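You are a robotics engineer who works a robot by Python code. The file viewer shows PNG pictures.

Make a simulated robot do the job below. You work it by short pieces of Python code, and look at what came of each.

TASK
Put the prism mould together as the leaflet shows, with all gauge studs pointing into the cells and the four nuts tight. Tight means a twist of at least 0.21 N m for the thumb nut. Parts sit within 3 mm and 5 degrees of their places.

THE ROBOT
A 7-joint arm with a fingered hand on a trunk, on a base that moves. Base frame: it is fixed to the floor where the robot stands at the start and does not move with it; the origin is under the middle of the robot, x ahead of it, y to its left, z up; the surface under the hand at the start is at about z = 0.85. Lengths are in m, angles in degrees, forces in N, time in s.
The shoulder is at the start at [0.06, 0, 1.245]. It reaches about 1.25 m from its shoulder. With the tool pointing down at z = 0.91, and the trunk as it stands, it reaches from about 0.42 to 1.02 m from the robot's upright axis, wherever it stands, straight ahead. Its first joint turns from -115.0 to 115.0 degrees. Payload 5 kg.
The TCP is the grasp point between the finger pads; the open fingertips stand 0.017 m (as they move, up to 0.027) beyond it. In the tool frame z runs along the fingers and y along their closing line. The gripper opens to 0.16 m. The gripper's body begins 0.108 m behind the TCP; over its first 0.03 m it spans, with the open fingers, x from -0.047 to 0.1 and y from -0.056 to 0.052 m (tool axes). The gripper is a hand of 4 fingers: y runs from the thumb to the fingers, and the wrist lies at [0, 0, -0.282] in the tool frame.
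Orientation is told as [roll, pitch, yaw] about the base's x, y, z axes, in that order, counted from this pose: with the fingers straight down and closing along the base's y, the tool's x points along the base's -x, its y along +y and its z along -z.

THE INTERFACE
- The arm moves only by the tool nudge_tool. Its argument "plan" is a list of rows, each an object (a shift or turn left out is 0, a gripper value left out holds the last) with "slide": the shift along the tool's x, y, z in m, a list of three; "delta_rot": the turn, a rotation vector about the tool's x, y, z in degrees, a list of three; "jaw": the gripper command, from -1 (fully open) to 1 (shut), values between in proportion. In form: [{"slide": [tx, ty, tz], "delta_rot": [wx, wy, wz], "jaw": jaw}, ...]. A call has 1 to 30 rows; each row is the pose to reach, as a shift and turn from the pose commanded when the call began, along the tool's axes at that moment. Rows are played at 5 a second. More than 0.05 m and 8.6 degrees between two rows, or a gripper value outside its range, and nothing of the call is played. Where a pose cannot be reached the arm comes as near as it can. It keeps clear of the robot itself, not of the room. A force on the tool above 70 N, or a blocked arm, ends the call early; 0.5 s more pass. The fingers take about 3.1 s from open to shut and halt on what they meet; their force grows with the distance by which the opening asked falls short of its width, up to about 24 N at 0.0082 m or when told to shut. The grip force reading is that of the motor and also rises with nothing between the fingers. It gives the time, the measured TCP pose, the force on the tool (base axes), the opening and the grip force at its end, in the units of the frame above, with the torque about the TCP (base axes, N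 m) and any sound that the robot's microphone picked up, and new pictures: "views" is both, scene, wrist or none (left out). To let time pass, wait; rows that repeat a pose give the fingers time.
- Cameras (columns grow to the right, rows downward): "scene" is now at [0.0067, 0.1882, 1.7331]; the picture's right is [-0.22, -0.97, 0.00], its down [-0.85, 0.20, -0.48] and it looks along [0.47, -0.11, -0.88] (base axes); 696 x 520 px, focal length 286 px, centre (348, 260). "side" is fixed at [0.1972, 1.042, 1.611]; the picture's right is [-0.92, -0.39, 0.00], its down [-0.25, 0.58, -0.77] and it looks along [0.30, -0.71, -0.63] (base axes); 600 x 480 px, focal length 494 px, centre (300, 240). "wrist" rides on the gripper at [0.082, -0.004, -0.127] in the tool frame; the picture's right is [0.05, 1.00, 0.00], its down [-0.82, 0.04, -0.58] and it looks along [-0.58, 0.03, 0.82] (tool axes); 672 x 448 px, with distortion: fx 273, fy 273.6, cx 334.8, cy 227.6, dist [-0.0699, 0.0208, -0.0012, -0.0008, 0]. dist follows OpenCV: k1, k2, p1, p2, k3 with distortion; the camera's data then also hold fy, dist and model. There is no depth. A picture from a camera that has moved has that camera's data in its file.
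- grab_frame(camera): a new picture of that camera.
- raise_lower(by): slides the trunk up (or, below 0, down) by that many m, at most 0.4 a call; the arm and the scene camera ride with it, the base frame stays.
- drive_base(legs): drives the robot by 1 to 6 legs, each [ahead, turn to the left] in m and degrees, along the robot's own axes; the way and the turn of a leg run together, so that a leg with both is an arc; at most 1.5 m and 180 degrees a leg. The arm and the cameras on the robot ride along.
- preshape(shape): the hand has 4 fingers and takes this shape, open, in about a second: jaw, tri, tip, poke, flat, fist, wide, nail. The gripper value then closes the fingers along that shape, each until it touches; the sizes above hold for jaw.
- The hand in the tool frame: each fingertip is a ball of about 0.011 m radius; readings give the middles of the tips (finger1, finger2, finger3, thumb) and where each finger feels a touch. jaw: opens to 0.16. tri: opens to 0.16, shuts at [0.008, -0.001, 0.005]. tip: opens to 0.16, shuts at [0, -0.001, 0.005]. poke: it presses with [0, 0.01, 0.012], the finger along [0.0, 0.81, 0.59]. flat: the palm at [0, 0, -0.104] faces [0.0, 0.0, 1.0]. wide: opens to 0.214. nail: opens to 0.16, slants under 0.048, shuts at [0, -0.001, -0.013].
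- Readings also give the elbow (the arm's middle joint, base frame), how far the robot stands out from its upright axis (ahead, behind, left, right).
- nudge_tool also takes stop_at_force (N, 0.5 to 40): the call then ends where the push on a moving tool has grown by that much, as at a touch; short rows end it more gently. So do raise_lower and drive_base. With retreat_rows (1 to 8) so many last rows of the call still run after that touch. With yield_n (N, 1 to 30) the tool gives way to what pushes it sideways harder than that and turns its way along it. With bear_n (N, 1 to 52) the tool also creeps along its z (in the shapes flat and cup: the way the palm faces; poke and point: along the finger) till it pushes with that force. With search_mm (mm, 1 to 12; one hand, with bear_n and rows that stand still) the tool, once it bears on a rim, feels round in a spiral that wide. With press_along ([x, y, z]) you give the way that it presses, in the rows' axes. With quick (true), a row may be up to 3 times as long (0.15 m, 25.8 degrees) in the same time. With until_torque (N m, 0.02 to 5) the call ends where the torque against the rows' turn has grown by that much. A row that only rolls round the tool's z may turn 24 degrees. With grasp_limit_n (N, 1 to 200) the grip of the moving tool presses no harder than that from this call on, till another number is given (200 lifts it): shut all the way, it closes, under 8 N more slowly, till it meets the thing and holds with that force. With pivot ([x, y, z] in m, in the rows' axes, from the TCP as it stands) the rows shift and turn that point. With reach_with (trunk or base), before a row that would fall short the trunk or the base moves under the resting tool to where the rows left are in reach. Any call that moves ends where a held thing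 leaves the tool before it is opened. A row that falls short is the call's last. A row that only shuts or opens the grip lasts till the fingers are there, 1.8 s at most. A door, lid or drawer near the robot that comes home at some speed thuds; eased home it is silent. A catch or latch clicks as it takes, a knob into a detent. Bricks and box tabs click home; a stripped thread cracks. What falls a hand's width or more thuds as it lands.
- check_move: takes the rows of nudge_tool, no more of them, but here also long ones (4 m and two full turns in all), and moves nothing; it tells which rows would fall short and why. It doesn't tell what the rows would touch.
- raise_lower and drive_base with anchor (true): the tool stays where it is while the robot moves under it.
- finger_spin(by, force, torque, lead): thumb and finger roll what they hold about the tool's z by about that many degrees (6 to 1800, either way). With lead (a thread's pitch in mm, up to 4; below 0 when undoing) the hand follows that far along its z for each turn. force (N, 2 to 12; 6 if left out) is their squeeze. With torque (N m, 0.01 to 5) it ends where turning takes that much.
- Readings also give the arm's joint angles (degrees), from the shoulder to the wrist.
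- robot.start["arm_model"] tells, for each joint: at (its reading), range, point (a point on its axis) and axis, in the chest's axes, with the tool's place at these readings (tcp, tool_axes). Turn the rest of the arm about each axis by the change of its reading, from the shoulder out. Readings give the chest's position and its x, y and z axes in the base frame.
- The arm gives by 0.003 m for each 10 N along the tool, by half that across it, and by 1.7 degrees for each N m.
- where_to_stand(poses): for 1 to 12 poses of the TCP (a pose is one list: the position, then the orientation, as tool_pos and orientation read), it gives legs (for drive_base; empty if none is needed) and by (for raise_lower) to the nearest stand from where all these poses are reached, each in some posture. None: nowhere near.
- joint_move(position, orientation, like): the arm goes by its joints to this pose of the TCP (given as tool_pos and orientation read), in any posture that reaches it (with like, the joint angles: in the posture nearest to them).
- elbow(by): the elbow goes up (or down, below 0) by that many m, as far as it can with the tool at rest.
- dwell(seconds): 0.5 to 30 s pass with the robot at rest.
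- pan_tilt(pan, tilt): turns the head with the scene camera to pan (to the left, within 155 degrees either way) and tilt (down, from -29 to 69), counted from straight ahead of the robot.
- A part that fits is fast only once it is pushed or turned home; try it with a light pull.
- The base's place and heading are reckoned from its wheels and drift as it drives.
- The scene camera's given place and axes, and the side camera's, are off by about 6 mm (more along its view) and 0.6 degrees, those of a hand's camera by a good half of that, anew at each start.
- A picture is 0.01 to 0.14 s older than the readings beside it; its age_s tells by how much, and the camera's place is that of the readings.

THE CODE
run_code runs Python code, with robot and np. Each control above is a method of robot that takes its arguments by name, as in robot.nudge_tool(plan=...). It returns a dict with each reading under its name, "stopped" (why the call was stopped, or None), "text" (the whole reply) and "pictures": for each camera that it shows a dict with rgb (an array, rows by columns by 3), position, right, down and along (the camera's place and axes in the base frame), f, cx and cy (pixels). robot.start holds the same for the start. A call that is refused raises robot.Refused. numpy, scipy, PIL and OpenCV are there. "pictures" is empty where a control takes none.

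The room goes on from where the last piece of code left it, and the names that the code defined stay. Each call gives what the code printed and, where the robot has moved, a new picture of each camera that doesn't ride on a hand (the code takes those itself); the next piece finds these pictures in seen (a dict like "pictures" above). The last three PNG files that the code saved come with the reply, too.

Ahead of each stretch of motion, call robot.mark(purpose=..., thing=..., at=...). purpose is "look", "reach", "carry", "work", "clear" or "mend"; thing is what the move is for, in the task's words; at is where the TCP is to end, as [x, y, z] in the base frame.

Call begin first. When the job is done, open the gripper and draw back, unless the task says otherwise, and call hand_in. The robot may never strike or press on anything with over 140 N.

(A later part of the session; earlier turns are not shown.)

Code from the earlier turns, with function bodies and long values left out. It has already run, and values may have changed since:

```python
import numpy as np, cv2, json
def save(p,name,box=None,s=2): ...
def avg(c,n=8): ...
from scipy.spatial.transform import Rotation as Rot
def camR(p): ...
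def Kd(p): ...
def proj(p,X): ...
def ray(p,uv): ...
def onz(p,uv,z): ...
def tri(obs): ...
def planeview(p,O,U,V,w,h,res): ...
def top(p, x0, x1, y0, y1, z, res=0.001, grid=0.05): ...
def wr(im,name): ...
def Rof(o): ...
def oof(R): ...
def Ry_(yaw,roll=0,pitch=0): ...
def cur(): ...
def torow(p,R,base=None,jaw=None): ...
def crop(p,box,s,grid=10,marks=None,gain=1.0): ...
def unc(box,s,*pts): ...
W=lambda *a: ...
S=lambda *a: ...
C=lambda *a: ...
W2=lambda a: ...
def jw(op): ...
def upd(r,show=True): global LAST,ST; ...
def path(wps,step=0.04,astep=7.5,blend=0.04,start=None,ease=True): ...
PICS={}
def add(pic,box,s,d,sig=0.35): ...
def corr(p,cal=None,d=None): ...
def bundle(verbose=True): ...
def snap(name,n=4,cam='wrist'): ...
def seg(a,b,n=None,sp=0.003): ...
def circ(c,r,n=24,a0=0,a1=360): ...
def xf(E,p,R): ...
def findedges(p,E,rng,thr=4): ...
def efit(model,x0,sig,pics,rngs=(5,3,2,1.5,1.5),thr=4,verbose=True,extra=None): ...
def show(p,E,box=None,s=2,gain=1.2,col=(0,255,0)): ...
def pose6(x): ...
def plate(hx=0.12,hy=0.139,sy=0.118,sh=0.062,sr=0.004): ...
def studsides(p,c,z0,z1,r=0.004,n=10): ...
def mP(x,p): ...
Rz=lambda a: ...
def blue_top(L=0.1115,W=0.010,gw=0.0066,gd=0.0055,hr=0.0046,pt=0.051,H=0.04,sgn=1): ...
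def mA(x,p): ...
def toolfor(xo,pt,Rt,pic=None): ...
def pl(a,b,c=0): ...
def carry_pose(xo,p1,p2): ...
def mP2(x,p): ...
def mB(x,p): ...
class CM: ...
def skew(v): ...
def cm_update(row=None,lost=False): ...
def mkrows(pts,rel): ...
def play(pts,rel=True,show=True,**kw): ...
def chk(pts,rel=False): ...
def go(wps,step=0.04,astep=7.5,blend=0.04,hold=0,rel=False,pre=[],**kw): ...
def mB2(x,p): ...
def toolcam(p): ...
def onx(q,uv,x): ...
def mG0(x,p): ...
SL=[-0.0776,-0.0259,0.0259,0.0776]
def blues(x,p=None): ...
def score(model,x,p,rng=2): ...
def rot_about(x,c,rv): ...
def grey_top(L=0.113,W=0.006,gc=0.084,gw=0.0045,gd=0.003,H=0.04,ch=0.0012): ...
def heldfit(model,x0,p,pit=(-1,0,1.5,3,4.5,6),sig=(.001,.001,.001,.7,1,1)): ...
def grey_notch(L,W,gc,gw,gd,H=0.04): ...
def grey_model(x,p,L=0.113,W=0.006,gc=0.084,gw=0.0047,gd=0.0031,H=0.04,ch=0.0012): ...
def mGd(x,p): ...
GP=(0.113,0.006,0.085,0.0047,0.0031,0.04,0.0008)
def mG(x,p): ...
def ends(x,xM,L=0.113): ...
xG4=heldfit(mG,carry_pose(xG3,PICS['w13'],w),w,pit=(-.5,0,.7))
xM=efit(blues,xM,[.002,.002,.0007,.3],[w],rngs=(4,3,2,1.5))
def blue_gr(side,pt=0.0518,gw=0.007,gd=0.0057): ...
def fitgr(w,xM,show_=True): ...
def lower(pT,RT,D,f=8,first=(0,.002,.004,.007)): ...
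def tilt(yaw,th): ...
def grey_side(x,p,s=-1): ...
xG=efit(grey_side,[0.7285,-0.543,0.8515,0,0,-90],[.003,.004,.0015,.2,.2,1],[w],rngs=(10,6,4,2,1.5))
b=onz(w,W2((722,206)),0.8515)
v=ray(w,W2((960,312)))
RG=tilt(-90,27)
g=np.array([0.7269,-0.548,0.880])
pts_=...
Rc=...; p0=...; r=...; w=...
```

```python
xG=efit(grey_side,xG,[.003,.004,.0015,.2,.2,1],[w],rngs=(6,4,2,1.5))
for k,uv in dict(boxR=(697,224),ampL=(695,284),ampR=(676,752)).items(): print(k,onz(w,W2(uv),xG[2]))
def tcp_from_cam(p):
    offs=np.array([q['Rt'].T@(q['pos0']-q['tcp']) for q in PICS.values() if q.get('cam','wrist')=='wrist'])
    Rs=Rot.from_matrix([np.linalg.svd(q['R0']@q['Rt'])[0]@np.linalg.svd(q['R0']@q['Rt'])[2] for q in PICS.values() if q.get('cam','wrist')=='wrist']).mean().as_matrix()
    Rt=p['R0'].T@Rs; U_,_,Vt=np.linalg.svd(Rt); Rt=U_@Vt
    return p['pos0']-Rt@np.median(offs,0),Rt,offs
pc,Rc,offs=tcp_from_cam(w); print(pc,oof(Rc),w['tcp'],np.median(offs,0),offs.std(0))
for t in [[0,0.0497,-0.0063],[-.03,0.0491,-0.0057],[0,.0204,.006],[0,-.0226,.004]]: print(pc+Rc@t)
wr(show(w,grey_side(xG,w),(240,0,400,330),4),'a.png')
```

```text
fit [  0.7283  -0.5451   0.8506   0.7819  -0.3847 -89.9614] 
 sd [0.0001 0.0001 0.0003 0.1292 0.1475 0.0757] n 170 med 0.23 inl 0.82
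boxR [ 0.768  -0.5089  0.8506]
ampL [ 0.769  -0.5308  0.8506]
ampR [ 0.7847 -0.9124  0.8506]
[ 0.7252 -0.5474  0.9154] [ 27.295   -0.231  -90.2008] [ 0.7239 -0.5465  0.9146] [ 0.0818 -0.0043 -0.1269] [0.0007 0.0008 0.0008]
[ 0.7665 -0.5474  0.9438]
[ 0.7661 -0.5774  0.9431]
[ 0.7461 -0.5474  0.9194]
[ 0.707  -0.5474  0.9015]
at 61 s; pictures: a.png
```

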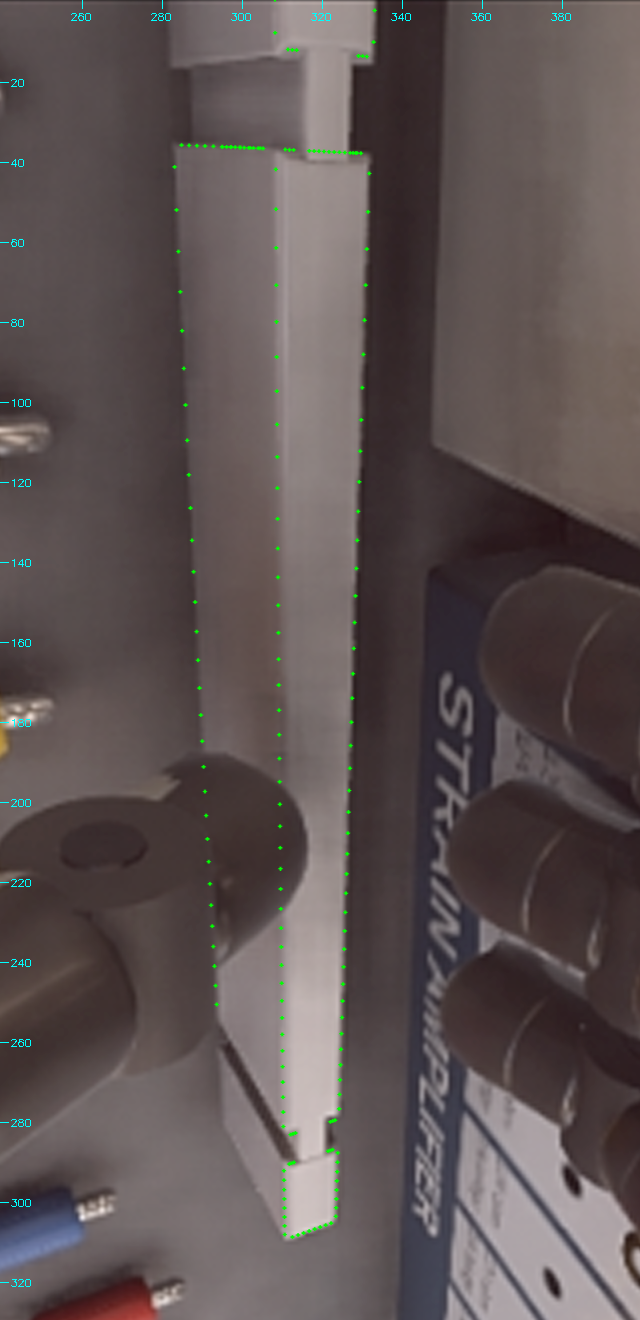

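```python
robot.mark(purpose='mend',thing='second grey partition wall',at=[0.724,-0.547,0.88])
p0,R1=cur(); D=Rot.from_euler('y',-2.8,degrees=True).as_matrix(); RG=D@R1
g=p0+[-0.0011,0,-0.0352]
pts_=[(g+[0,0,d],RG) for d in [0.034,0.031,0.027,0.022,0.017,0.012,0.008,0.004,0.0015,0]]
r=play(pts_,stop_at_force=5)
w=snap('w18'); save(w,'a.png'); print(r['fingertips'],r.get('touch'))
xg=efit(grey_side,xG,[.003,.004,.0015,2,.2,1],[w],rngs=(6,4,2,1.5))
pc,Rc,_=tcp_from_cam(w)
for t in r['fingertips']: print(pc+Rc@t)
```

```text
t 63.5 pos [0.7253, -0.5465, 0.8812] ori [30.1, 0.0, -90.3] F [-4.9, -0.4, 1.4] M [-0.02, -0.23, 0.02] open 0.0206 grip 0.1 stopped None
[[0.0306, 0.0211, 0.0061], [-0.0002, 0.0212, 0.0058], [-0.0298, 0.0212, 0.0061], [-0.0001, -0.0226, 0.0042]] [None, [0.0013, 0.0496, -0.006], None, None]
fit [  0.7286  -0.5439   0.8511   1.2921  -0.3015 -89.9645] 
 sd [0.0001 0.0001 0.0002 0.1561 0.1183 0.0829] n 170 med 0.16 inl 0.88
[ 0.7472 -0.5157  0.8874]
[ 0.747  -0.5465  0.8877]
[ 0.747  -0.5761  0.8874]
[ 0.7083 -0.5462  0.8671]
at 64 s; pictures: scene, side, a.png
```

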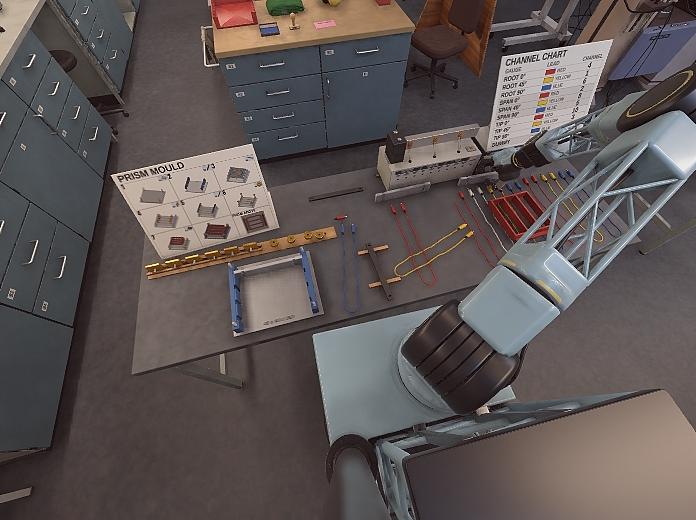

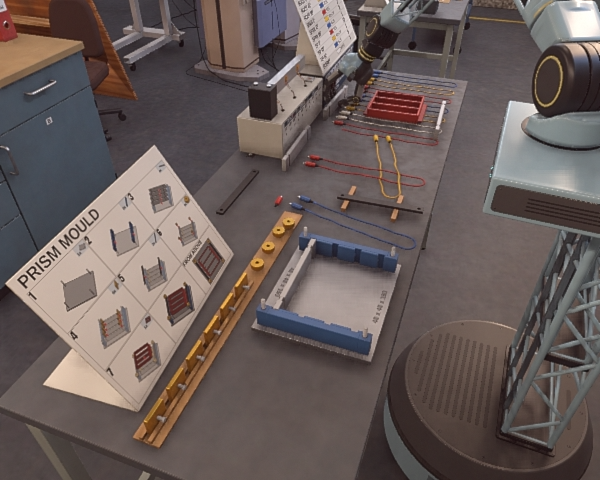

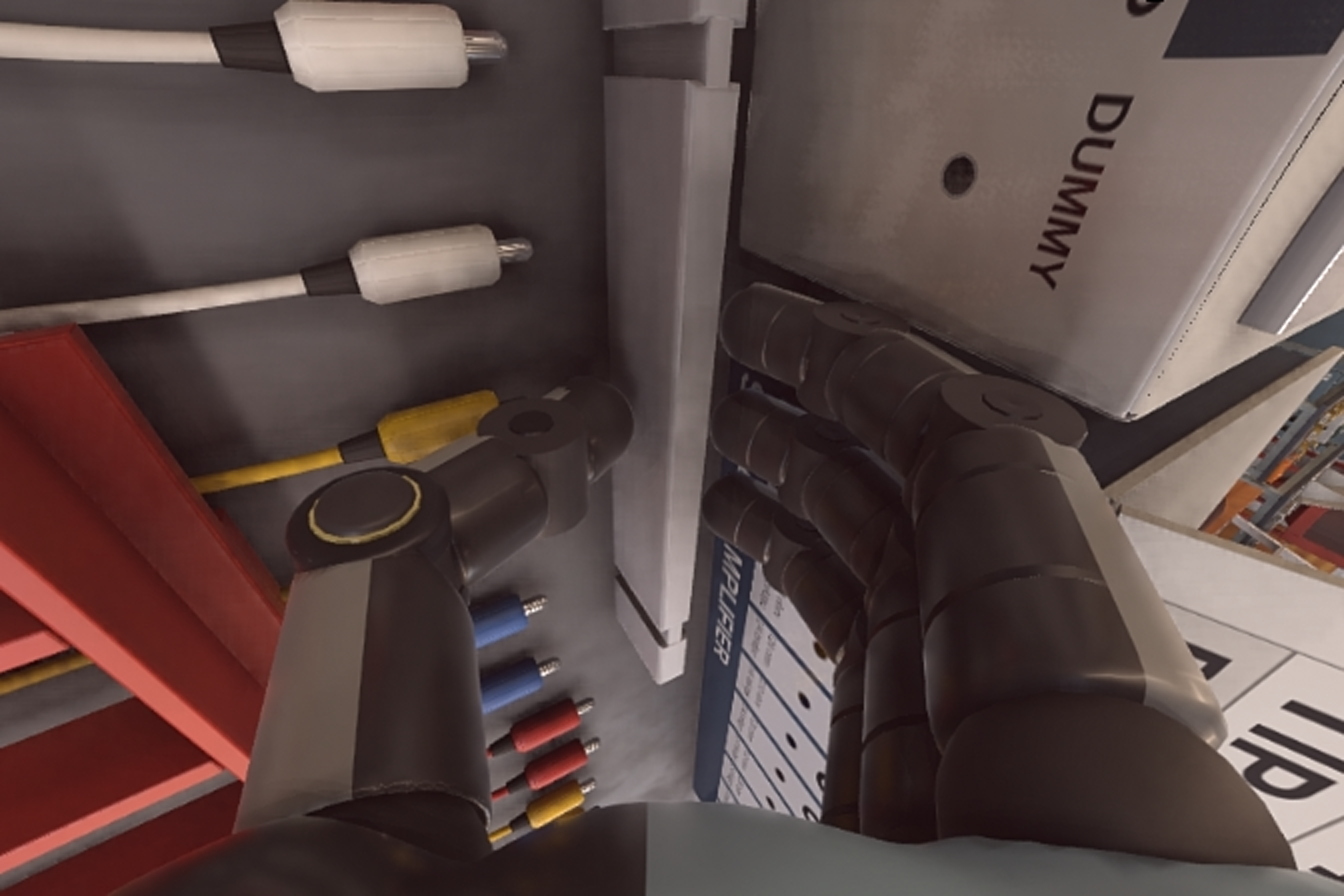

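```python
robot.mark(purpose='reach',thing='second grey partition wall',at=[0.723,-0.547,0.879])
p0,Rc=cur(); g=p0+[-0.002,0,-0.002]
r=play([(g,Rc),(g,Rc),(g,Rc,0.0),(g,Rc,0.0),(g,Rc,0.0)])
w=snap('w19'); save(w,'a.png'); print(r['fingertips'],r.get('touch'))
```

```text
t 65.5 pos [0.7244, -0.5453, 0.8791] ori [29.7, 0.1, -90.4] F [-1.3, 0.0, 1.1] M [0.0, 0.08, 0.02] open 0.0104 grip 24.1 stopped None
[[0.0299, 0.0132, 0.0056], [0.0005, 0.013, 0.0057], [-0.0298, 0.014, 0.0057], [0.0, -0.0177, 0.0037]] [[0.0304, 0.0049, 0.003], [-0.0002, 0.0048, 0.0031], [-0.0298, 0.006, 0.0021], [0.0, -0.009, 0.0074]]
at 66 s; pictures: scene, side, a.png
```

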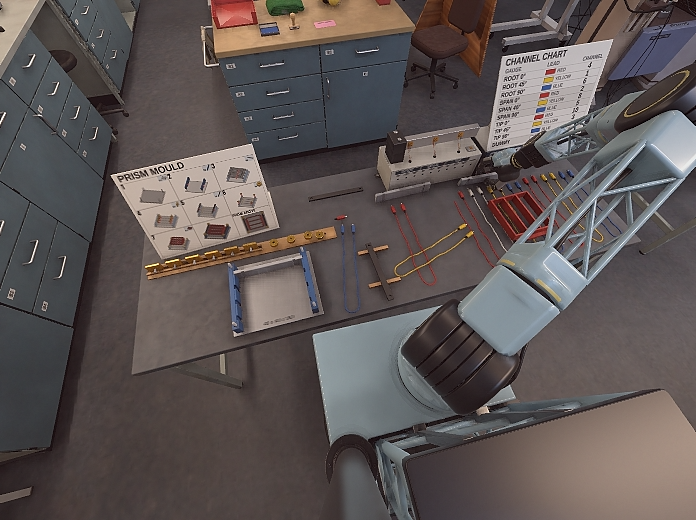

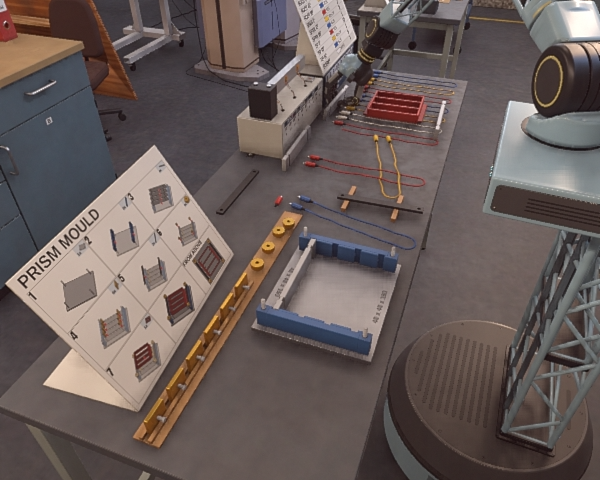

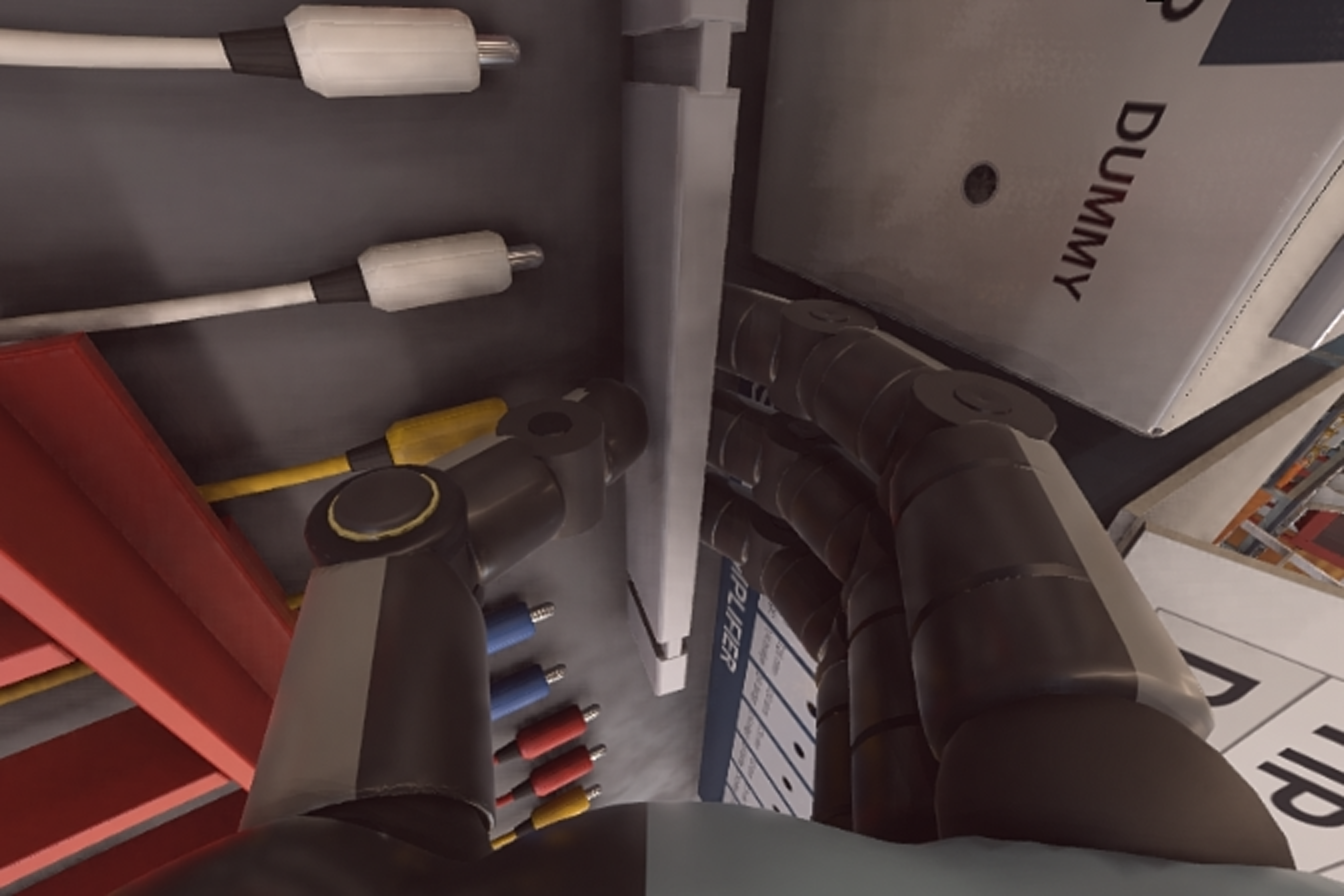

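```python
xG1=efit(grey_side,rot_about(xg,xg[:3],[0,-7,0]),[.003,.002,.002,3,.5,1],[w],rngs=(6,4,2,1.5))
robot.mark(purpose='carry',thing='second grey partition wall',at=[0.447,0.35,0.895])
p0,Rc=cur()
r=play([(p0+d,Rc) for d in np.array([[-.001,0,.003],[-.002,0,.008],[-.004,0,.016],[-.008,0,.026],[-.012,0,.034]])])
w=snap('w20'); save(w,'a.png'); print(r['fingertips'],r.get('touch'))
xG2=heldfit(grey_side,carry_pose(xG1,PICS['w19'],w),w,pit=(-2,-1,0,1),sig=(.002,.002,.002,3,1,1))
wr(show(w,grey_side(xG2,w),(260,0,420,360),3.5),'b.png')
```

```text
fit [  0.7301  -0.5451   0.8511  10.0004  -0.3343 -89.7889] 
 sd [0.0001 0.0001 0.0003 0.1369 0.139  0.0907] n 174 med 0.17 inl 0.83
t 67.1 pos [0.713, -0.5467, 0.9116] ori [29.8, 0.1, -90.4] F [0.1, 0.5, -8.4] M [-0.01, 0.01, -0.01] open 0.0098 grip 23.9 stopped None
[[0.0305, 0.0112, 0.0045], [-0.0002, 0.013, 0.0045], [-0.0304, 0.0129, 0.0048], [0.0, -0.0168, 0.004]] [[0.0299, 0.0036, 0.0042], [0.0002, 0.0054, 0.0036], [-0.0301, 0.0053, 0.0038], [0.0002, -0.0073, 0.0059]]
held [  0.723   -0.5453   0.8846  18.1007  -0.6825 -89.9131] score 0.59
at 67 s; pictures: scene, side, a.png, b.png
```

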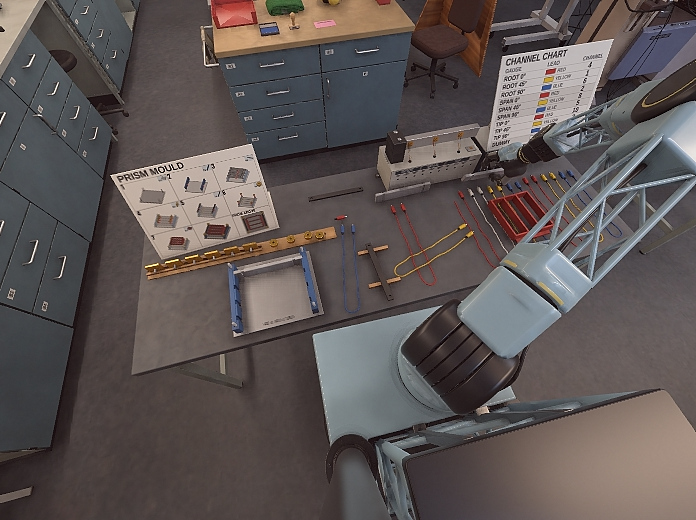

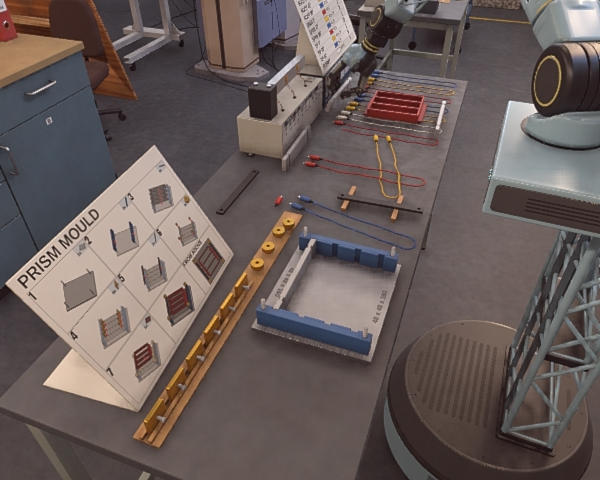

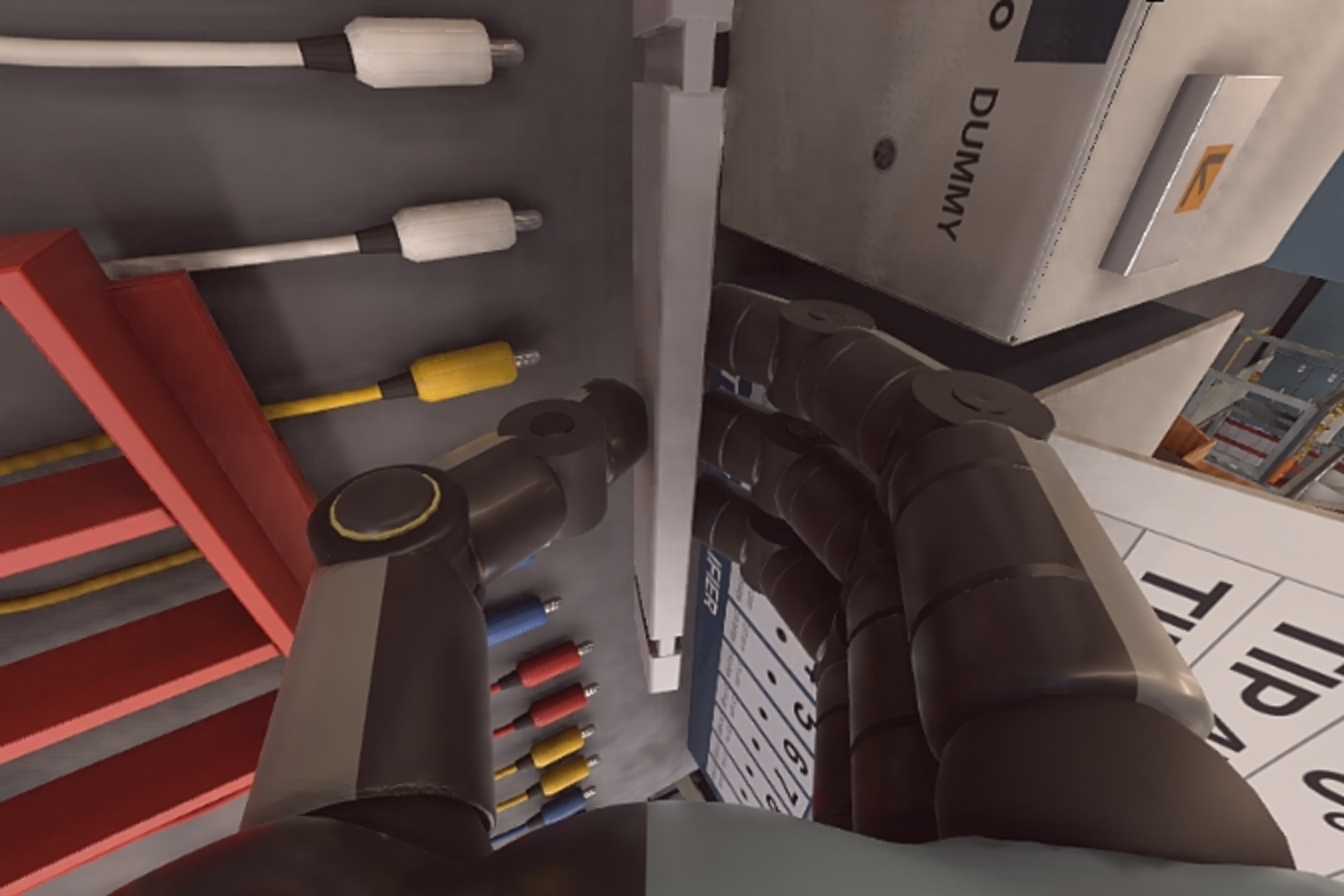

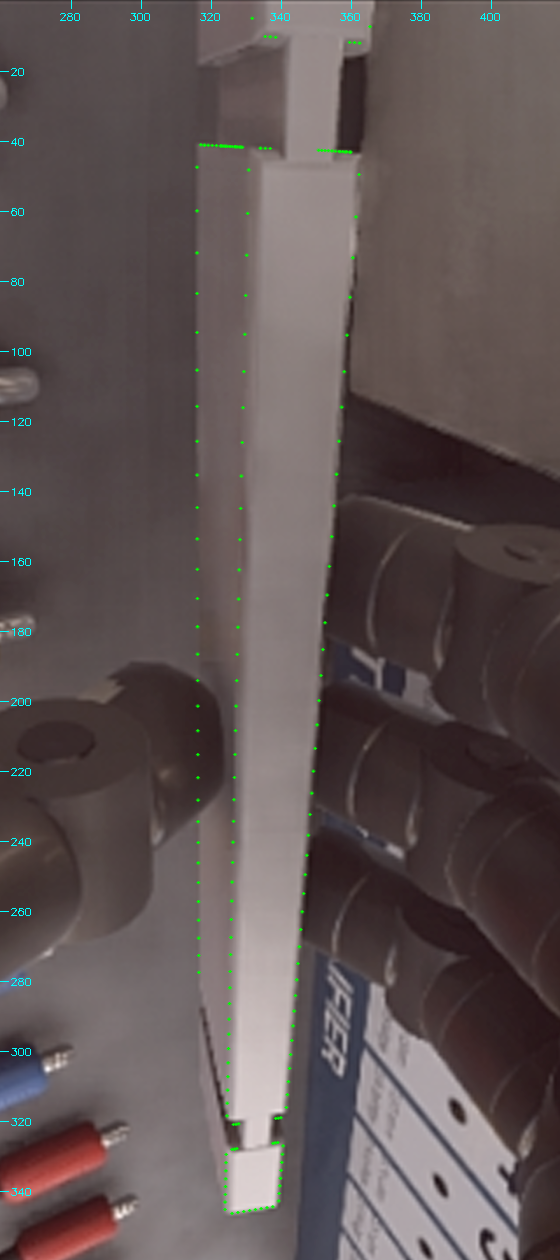

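```python
xM15=efit(blues,xM,[.002,.002,.0007,.3],[PICS['w15']],rngs=(4,3,2,1.5))
x=heldfit(mG,carry_pose(xG4,PICS['w14'],PICS['w15']),PICS['w15'],pit=(-.5,0,.5)); ends(x,xM15)
print(xM,xM15)
MO=np.array([0.4215,0.3497,0.866,2.33]); RM=Rz(MO[3])
pT,RT=toolfor(xG2,MO[:3]+RM@[SL[2],0,0.053],Rz(MO[3]-90),w); print(pT,oof(RT))
p0,Rc=cur()
r=go([(p0+[-0.045,0.01,0.075],Rc),(pT+[0,0,0.045],RT),(pT,RT)],step=0.04,blend=0.03)
w=snap('w21'); save(w,'a.png'); print(r['fingertips'],r.get('touch'))
xG3=heldfit(grey_side,carry_pose(xG2,PICS['w20'],w),w,pit=(-2,-1,0,1),sig=(.002,.002,.002,3,1,1))
ends(xG3,MO)
E=np.vstack([grey_side(xG3,w),blues(MO)])
wr(np.vstack([show(w,E,(220,0,460,130),5),show(w,E,(220,250,460,370),5)]),'b.png')
```

```text
fit [0.4219 0.3496 0.8664 2.3672] 
 sd [0.0001 0.     0.0001 0.0257] n 207 med 0.4 inl 0.74
held [  0.4996   0.3505   0.8641  -0.426   -0.512  -87.5899] score 0.6
near bottom [ 0.0776  0.1107 -0.0033] far bottom [ 0.0778 -0.1153 -0.0012]
[0.4216 0.3496 0.866  2.3343] [0.4219 0.3496 0.8664 2.3672]
[0.4463 0.349  0.9478] [ 11.6932   0.5925 -88.3759]
t 73.4 pos [0.4468, 0.349, 0.9476] ori [11.9, 0.7, -88.3] F [-0.1, -1.2, -8.5] M [-0.03, 0.0, 0.02] open 0.0085 grip 23.9 stopped None
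[[0.0297, 0.013, 0.0064], [0.0005, 0.0133, 0.0061], [-0.0296, 0.0132, 0.0059], [-0.0002, -0.0164, 0.0046]] [[0.0296, 0.0048, 0.0045], [0.0001, 0.0055, 0.0046], [-0.0302, 0.0052, 0.004], [0.0, -0.007, 0.0054]]
held [  0.449    0.3507   0.9181   1.905   -0.5409 -87.9379] score 0.58
near bottom [0.0281 0.1129 0.051 ] far bottom [ 0.027  -0.1131  0.0531]
at 73 s; pictures: scene, side, a.png, b.png
```

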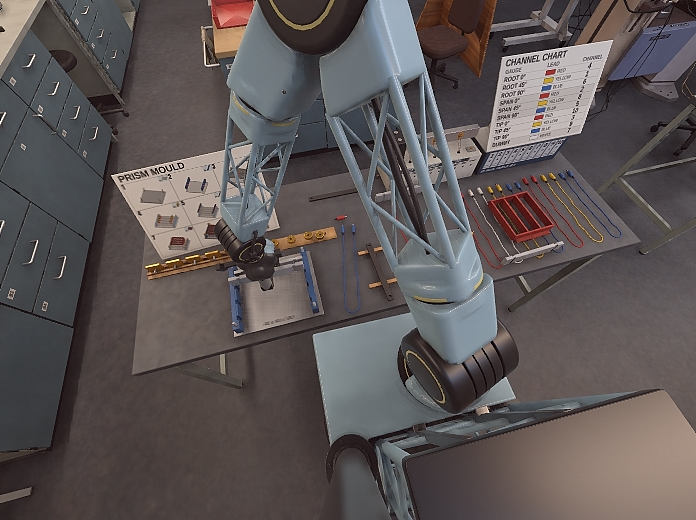

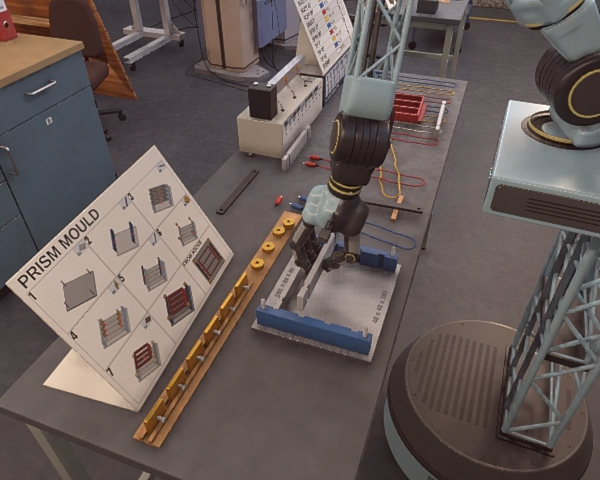

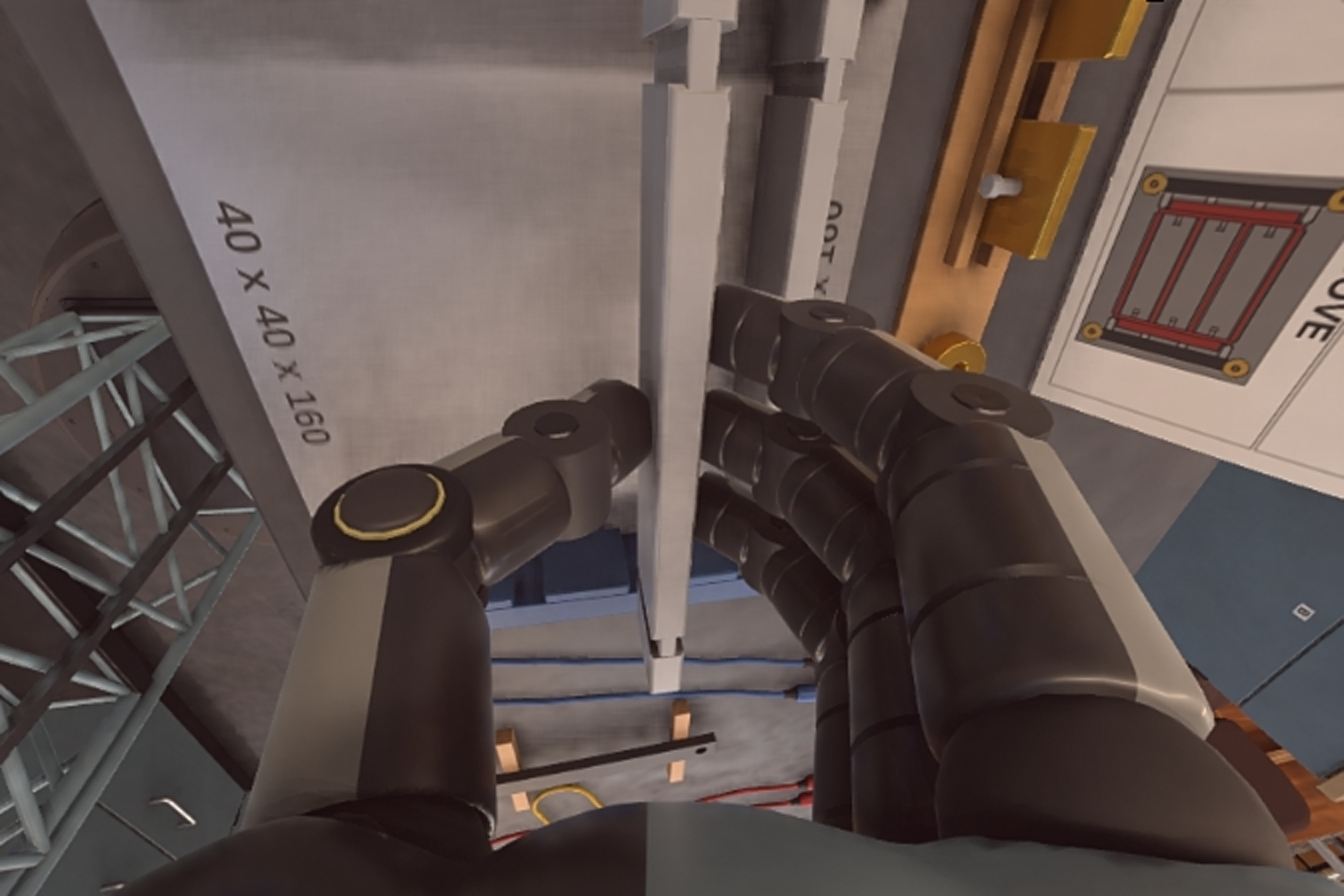

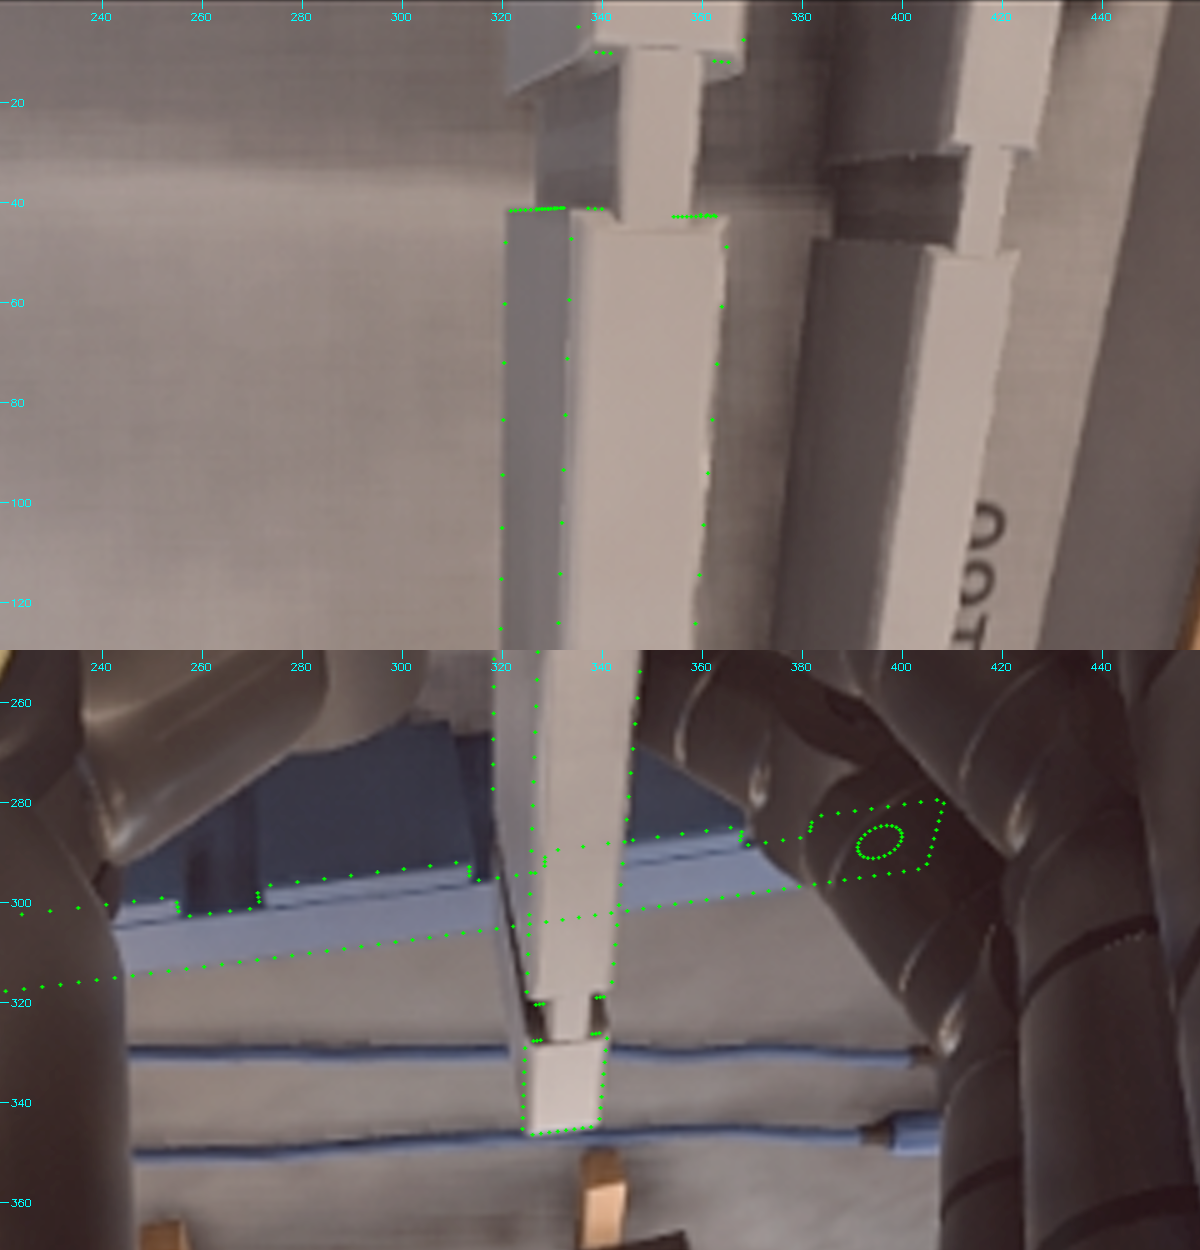

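```python
q=PICS['w15']
xs=[*(xM15[:3]+Rz(xM15[3])@[0.0777,0,0]),0,0,xM15[3]-90]
x=efit(mGd,[*xs,0.1128,0.006,0.0845,0.0047,0.001],[.001,.001,.0002,1,.1,.5,.001,.0003,.001,.0003,.0005],[q],rngs=(3,2,1.5,1.5)); ends(x,xM15,x[6])
a=show(q,np.vstack([mGd(x,q),blues(xM15)]),(300,0,380,130),7); b=show(q,np.vstack([mGd(x,q),blues(xM15)]),(285,230,365,360),7)
wr(np.hstack([a,b]),'a.png')
xG15=x
```

```text
fit [  0.4988   0.353    0.8663  -1.8713  -0.0015 -87.5555   0.1125   0.0055   0.0838   0.0047   0.0005] 
 sd [0.0003 0.0002 0.0002 0.4419 0.0884 0.0303 0.0002 0.     0.0002 0.0001 0.0001] n 172 med 0.25 inl 0.78
near bottom [ 0.0768  0.1128 -0.0001] far bottom [ 0.0771 -0.1123 -0.0001]
at 73 s; pictures: a.png
```

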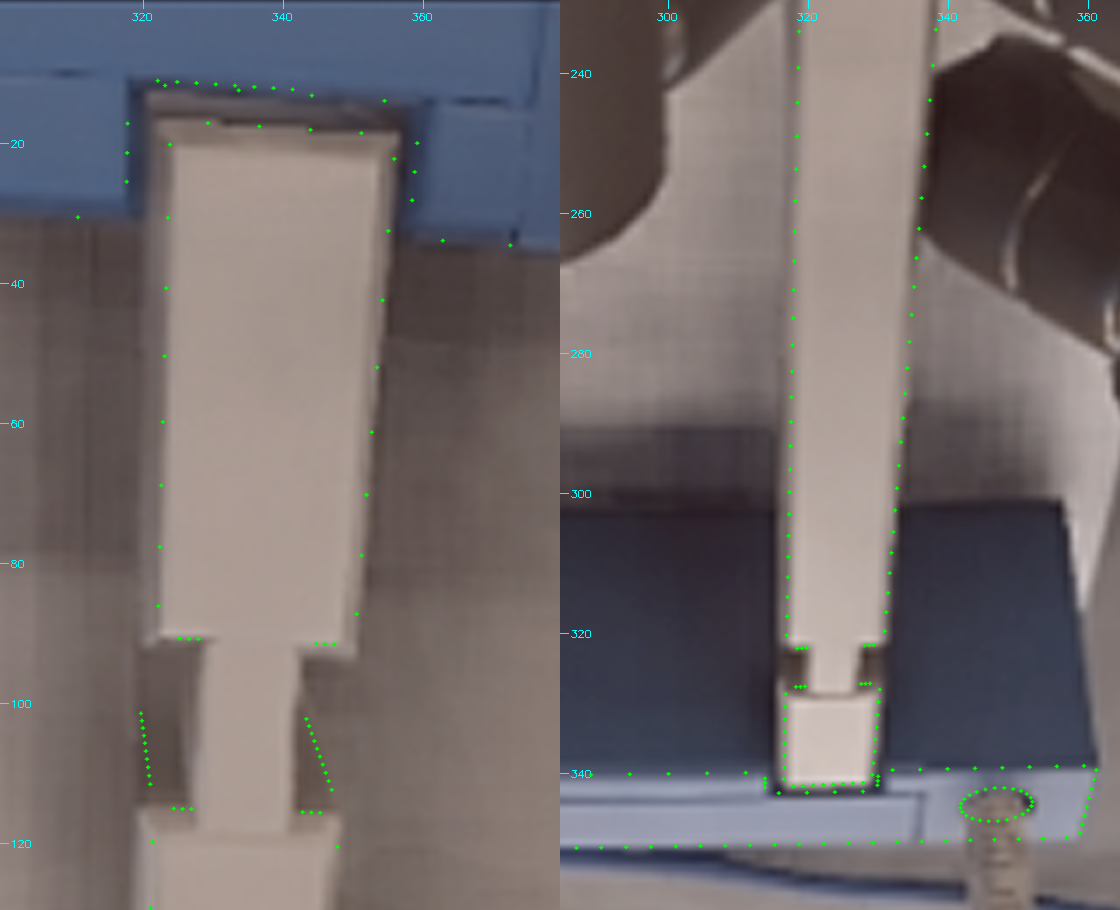

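```python
GP=(0.1125,0.006,0.084,0.0047,0.0031,0.04,0.001)
def sub(E,o,R,f):
    loc=(E[:,:3]-o)@R; return E[f(loc)]
def ref_wall(w,MO,slot,ymin=0.0):
    L,W,gc,gw=GP[:4]
    loc=np.vstack([seg([-.075,-W,0.0005],[-.02,-W,0.0005],20),seg([-.075,W,.039],[-.02,W,.039],20),seg([-.075,-W,.039],[-.02,-W,.039],20),seg([-gc+gw,-W,.004],[-gc+gw,-W,.036],12),seg([-gc-gw,-W,.004],[-gc-gw,-W,.036],12)])
    m=lambda x,p: xf(loc,MO[:3]+Rz(MO[3])@[slot+x[0],x[1],x[2]],Rz(MO[3]-90))
    x=efit(m,[0,0,0],[.001,.001,.0005],[w],rngs=(3,2,1.5),verbose=False); print('ref wall offset mm',x*1e3); return x,m(x,w)
xr,Er=ref_wall(w,MO,SL[3])
o=fitgr(w,MO)
xG3=heldfit(grey_side,xG3,w,pit=(-.5,0,.5),sig=(.002,.002,.002,3,1,1)); ends(xG3,MO,GP[0])
po,Ro=pose6(xG3); print('notch',RM.T@(po+Ro@[-.0793,0,0]-MO[:3]))
E=np.vstack([grey_side(xG3,w),Er,o[-1][1]])
wr(np.vstack([show(w,E,(300,0,460,90),7.5),show(w,E,(230,260,390,360),7.5)]),'b.png')
```

```text
ref wall offset mm [ 0.5812 -0.8618 -0.7126]
groove offsets mm: left [0. 0.] right [ 0.3735 -1.2422]
held [  0.4489   0.3516   0.9186   1.9139  -0.774  -87.9857] score 0.58
near bottom [0.0281 0.1132 0.0511] far bottom [ 0.0268 -0.1117  0.0541]
notch [0.0279 0.08   0.0515]
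at 73 s; pictures: b.png
```

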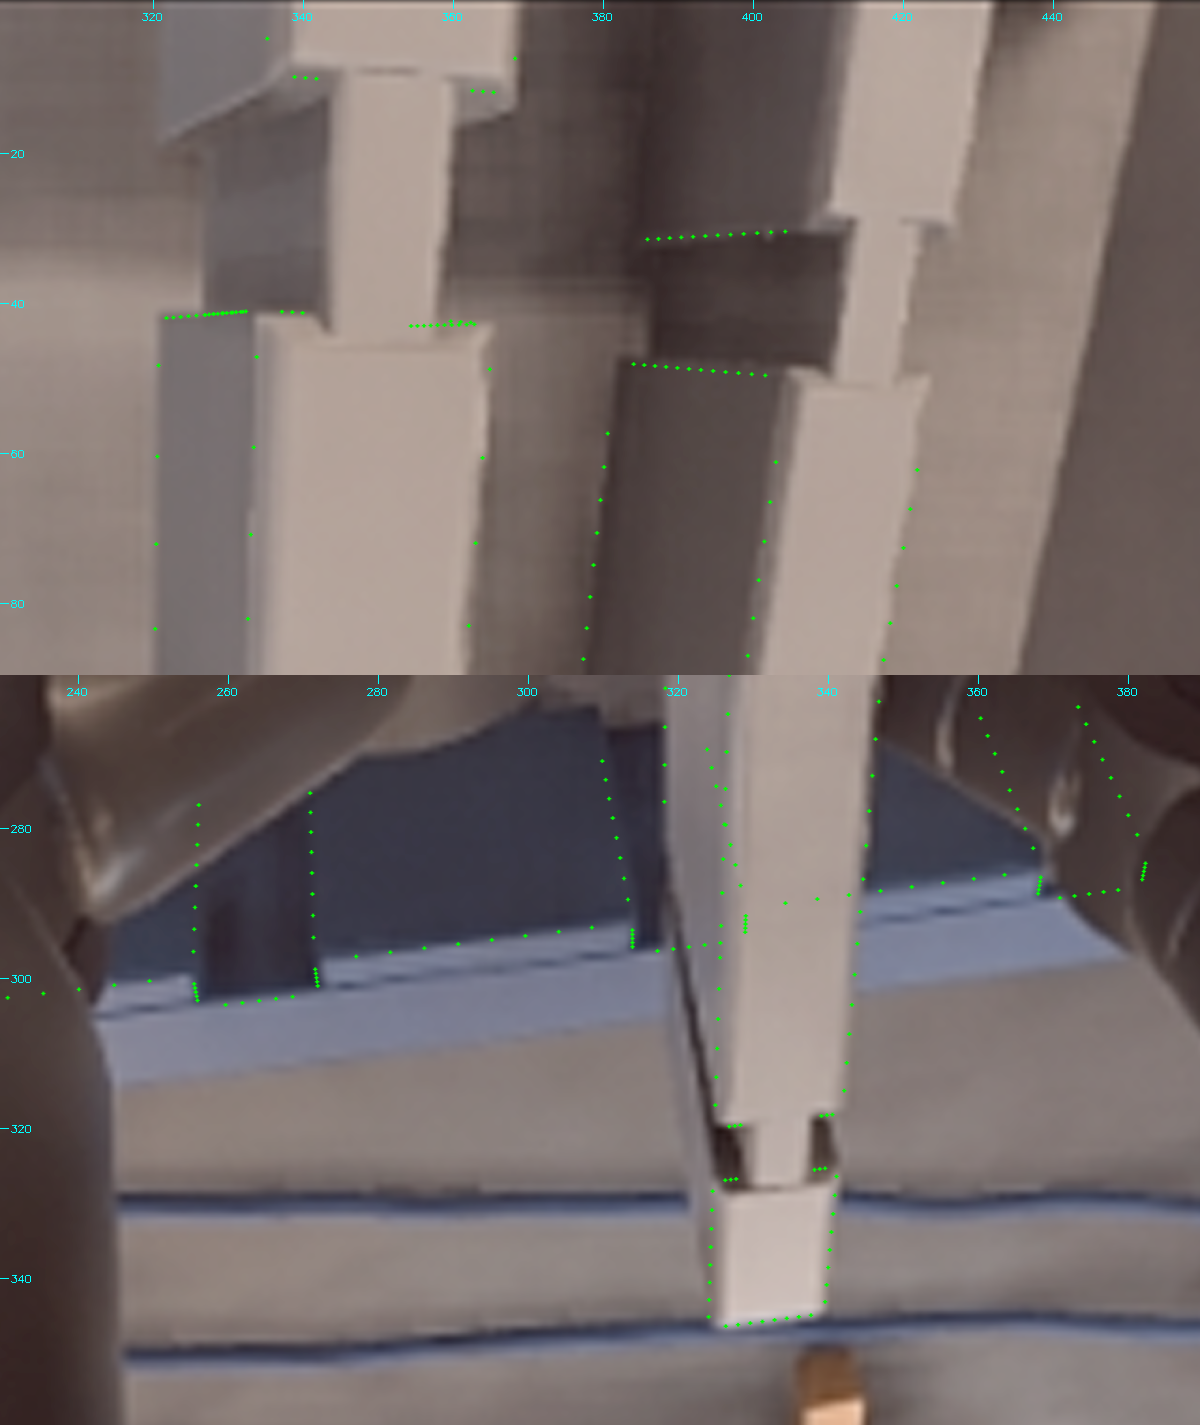

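```python
pT,RT=toolfor(xG3,MO[:3]+RM@[SL[2]+.00045,-0.0007,0.0455],Rz(MO[3]-90),w)
r=go([(pT,RT)],step=0.004,astep=2,rel=True)
w=snap('w22')
xG4=heldfit(grey_side,carry_pose(xG3,PICS['w21'],w),w,pit=(-.5,0,.5),sig=(.001,.001,.001,1,.5,.5)); ends(xG4,MO,GP[0])
xr,Er=ref_wall(w,MO,SL[3]); o=fitgr(w,MO)
E=np.vstack([grey_side(xG4,w),Er,o[-1][1]])
wr(np.vstack([show(w,E,(300,0,460,90),7.5),show(w,E,(230,260,390,360),7.5)]),'b.png')
```

```text
t 74.3 pos [0.4459, 0.3469, 0.9408] ori [9.7, 1.1, -88.3] F [0.4, 1.0, -8.0] M [-0.01, 0.02, -0.03] open 0.0084 grip 23.7 stopped None
held [  0.4481   0.3483   0.911   -0.2662  -0.2574 -87.6592] score 0.57
near bottom [0.0265 0.11   0.0445] far bottom [ 0.0265 -0.115   0.0455]
ref wall offset mm [ 0.9338 -1.2293 -0.6536]
groove offsets mm: left [0. 0.] right [ 1.1438 -1.1345]
at 74 s; pictures: scene, side, b.png
```

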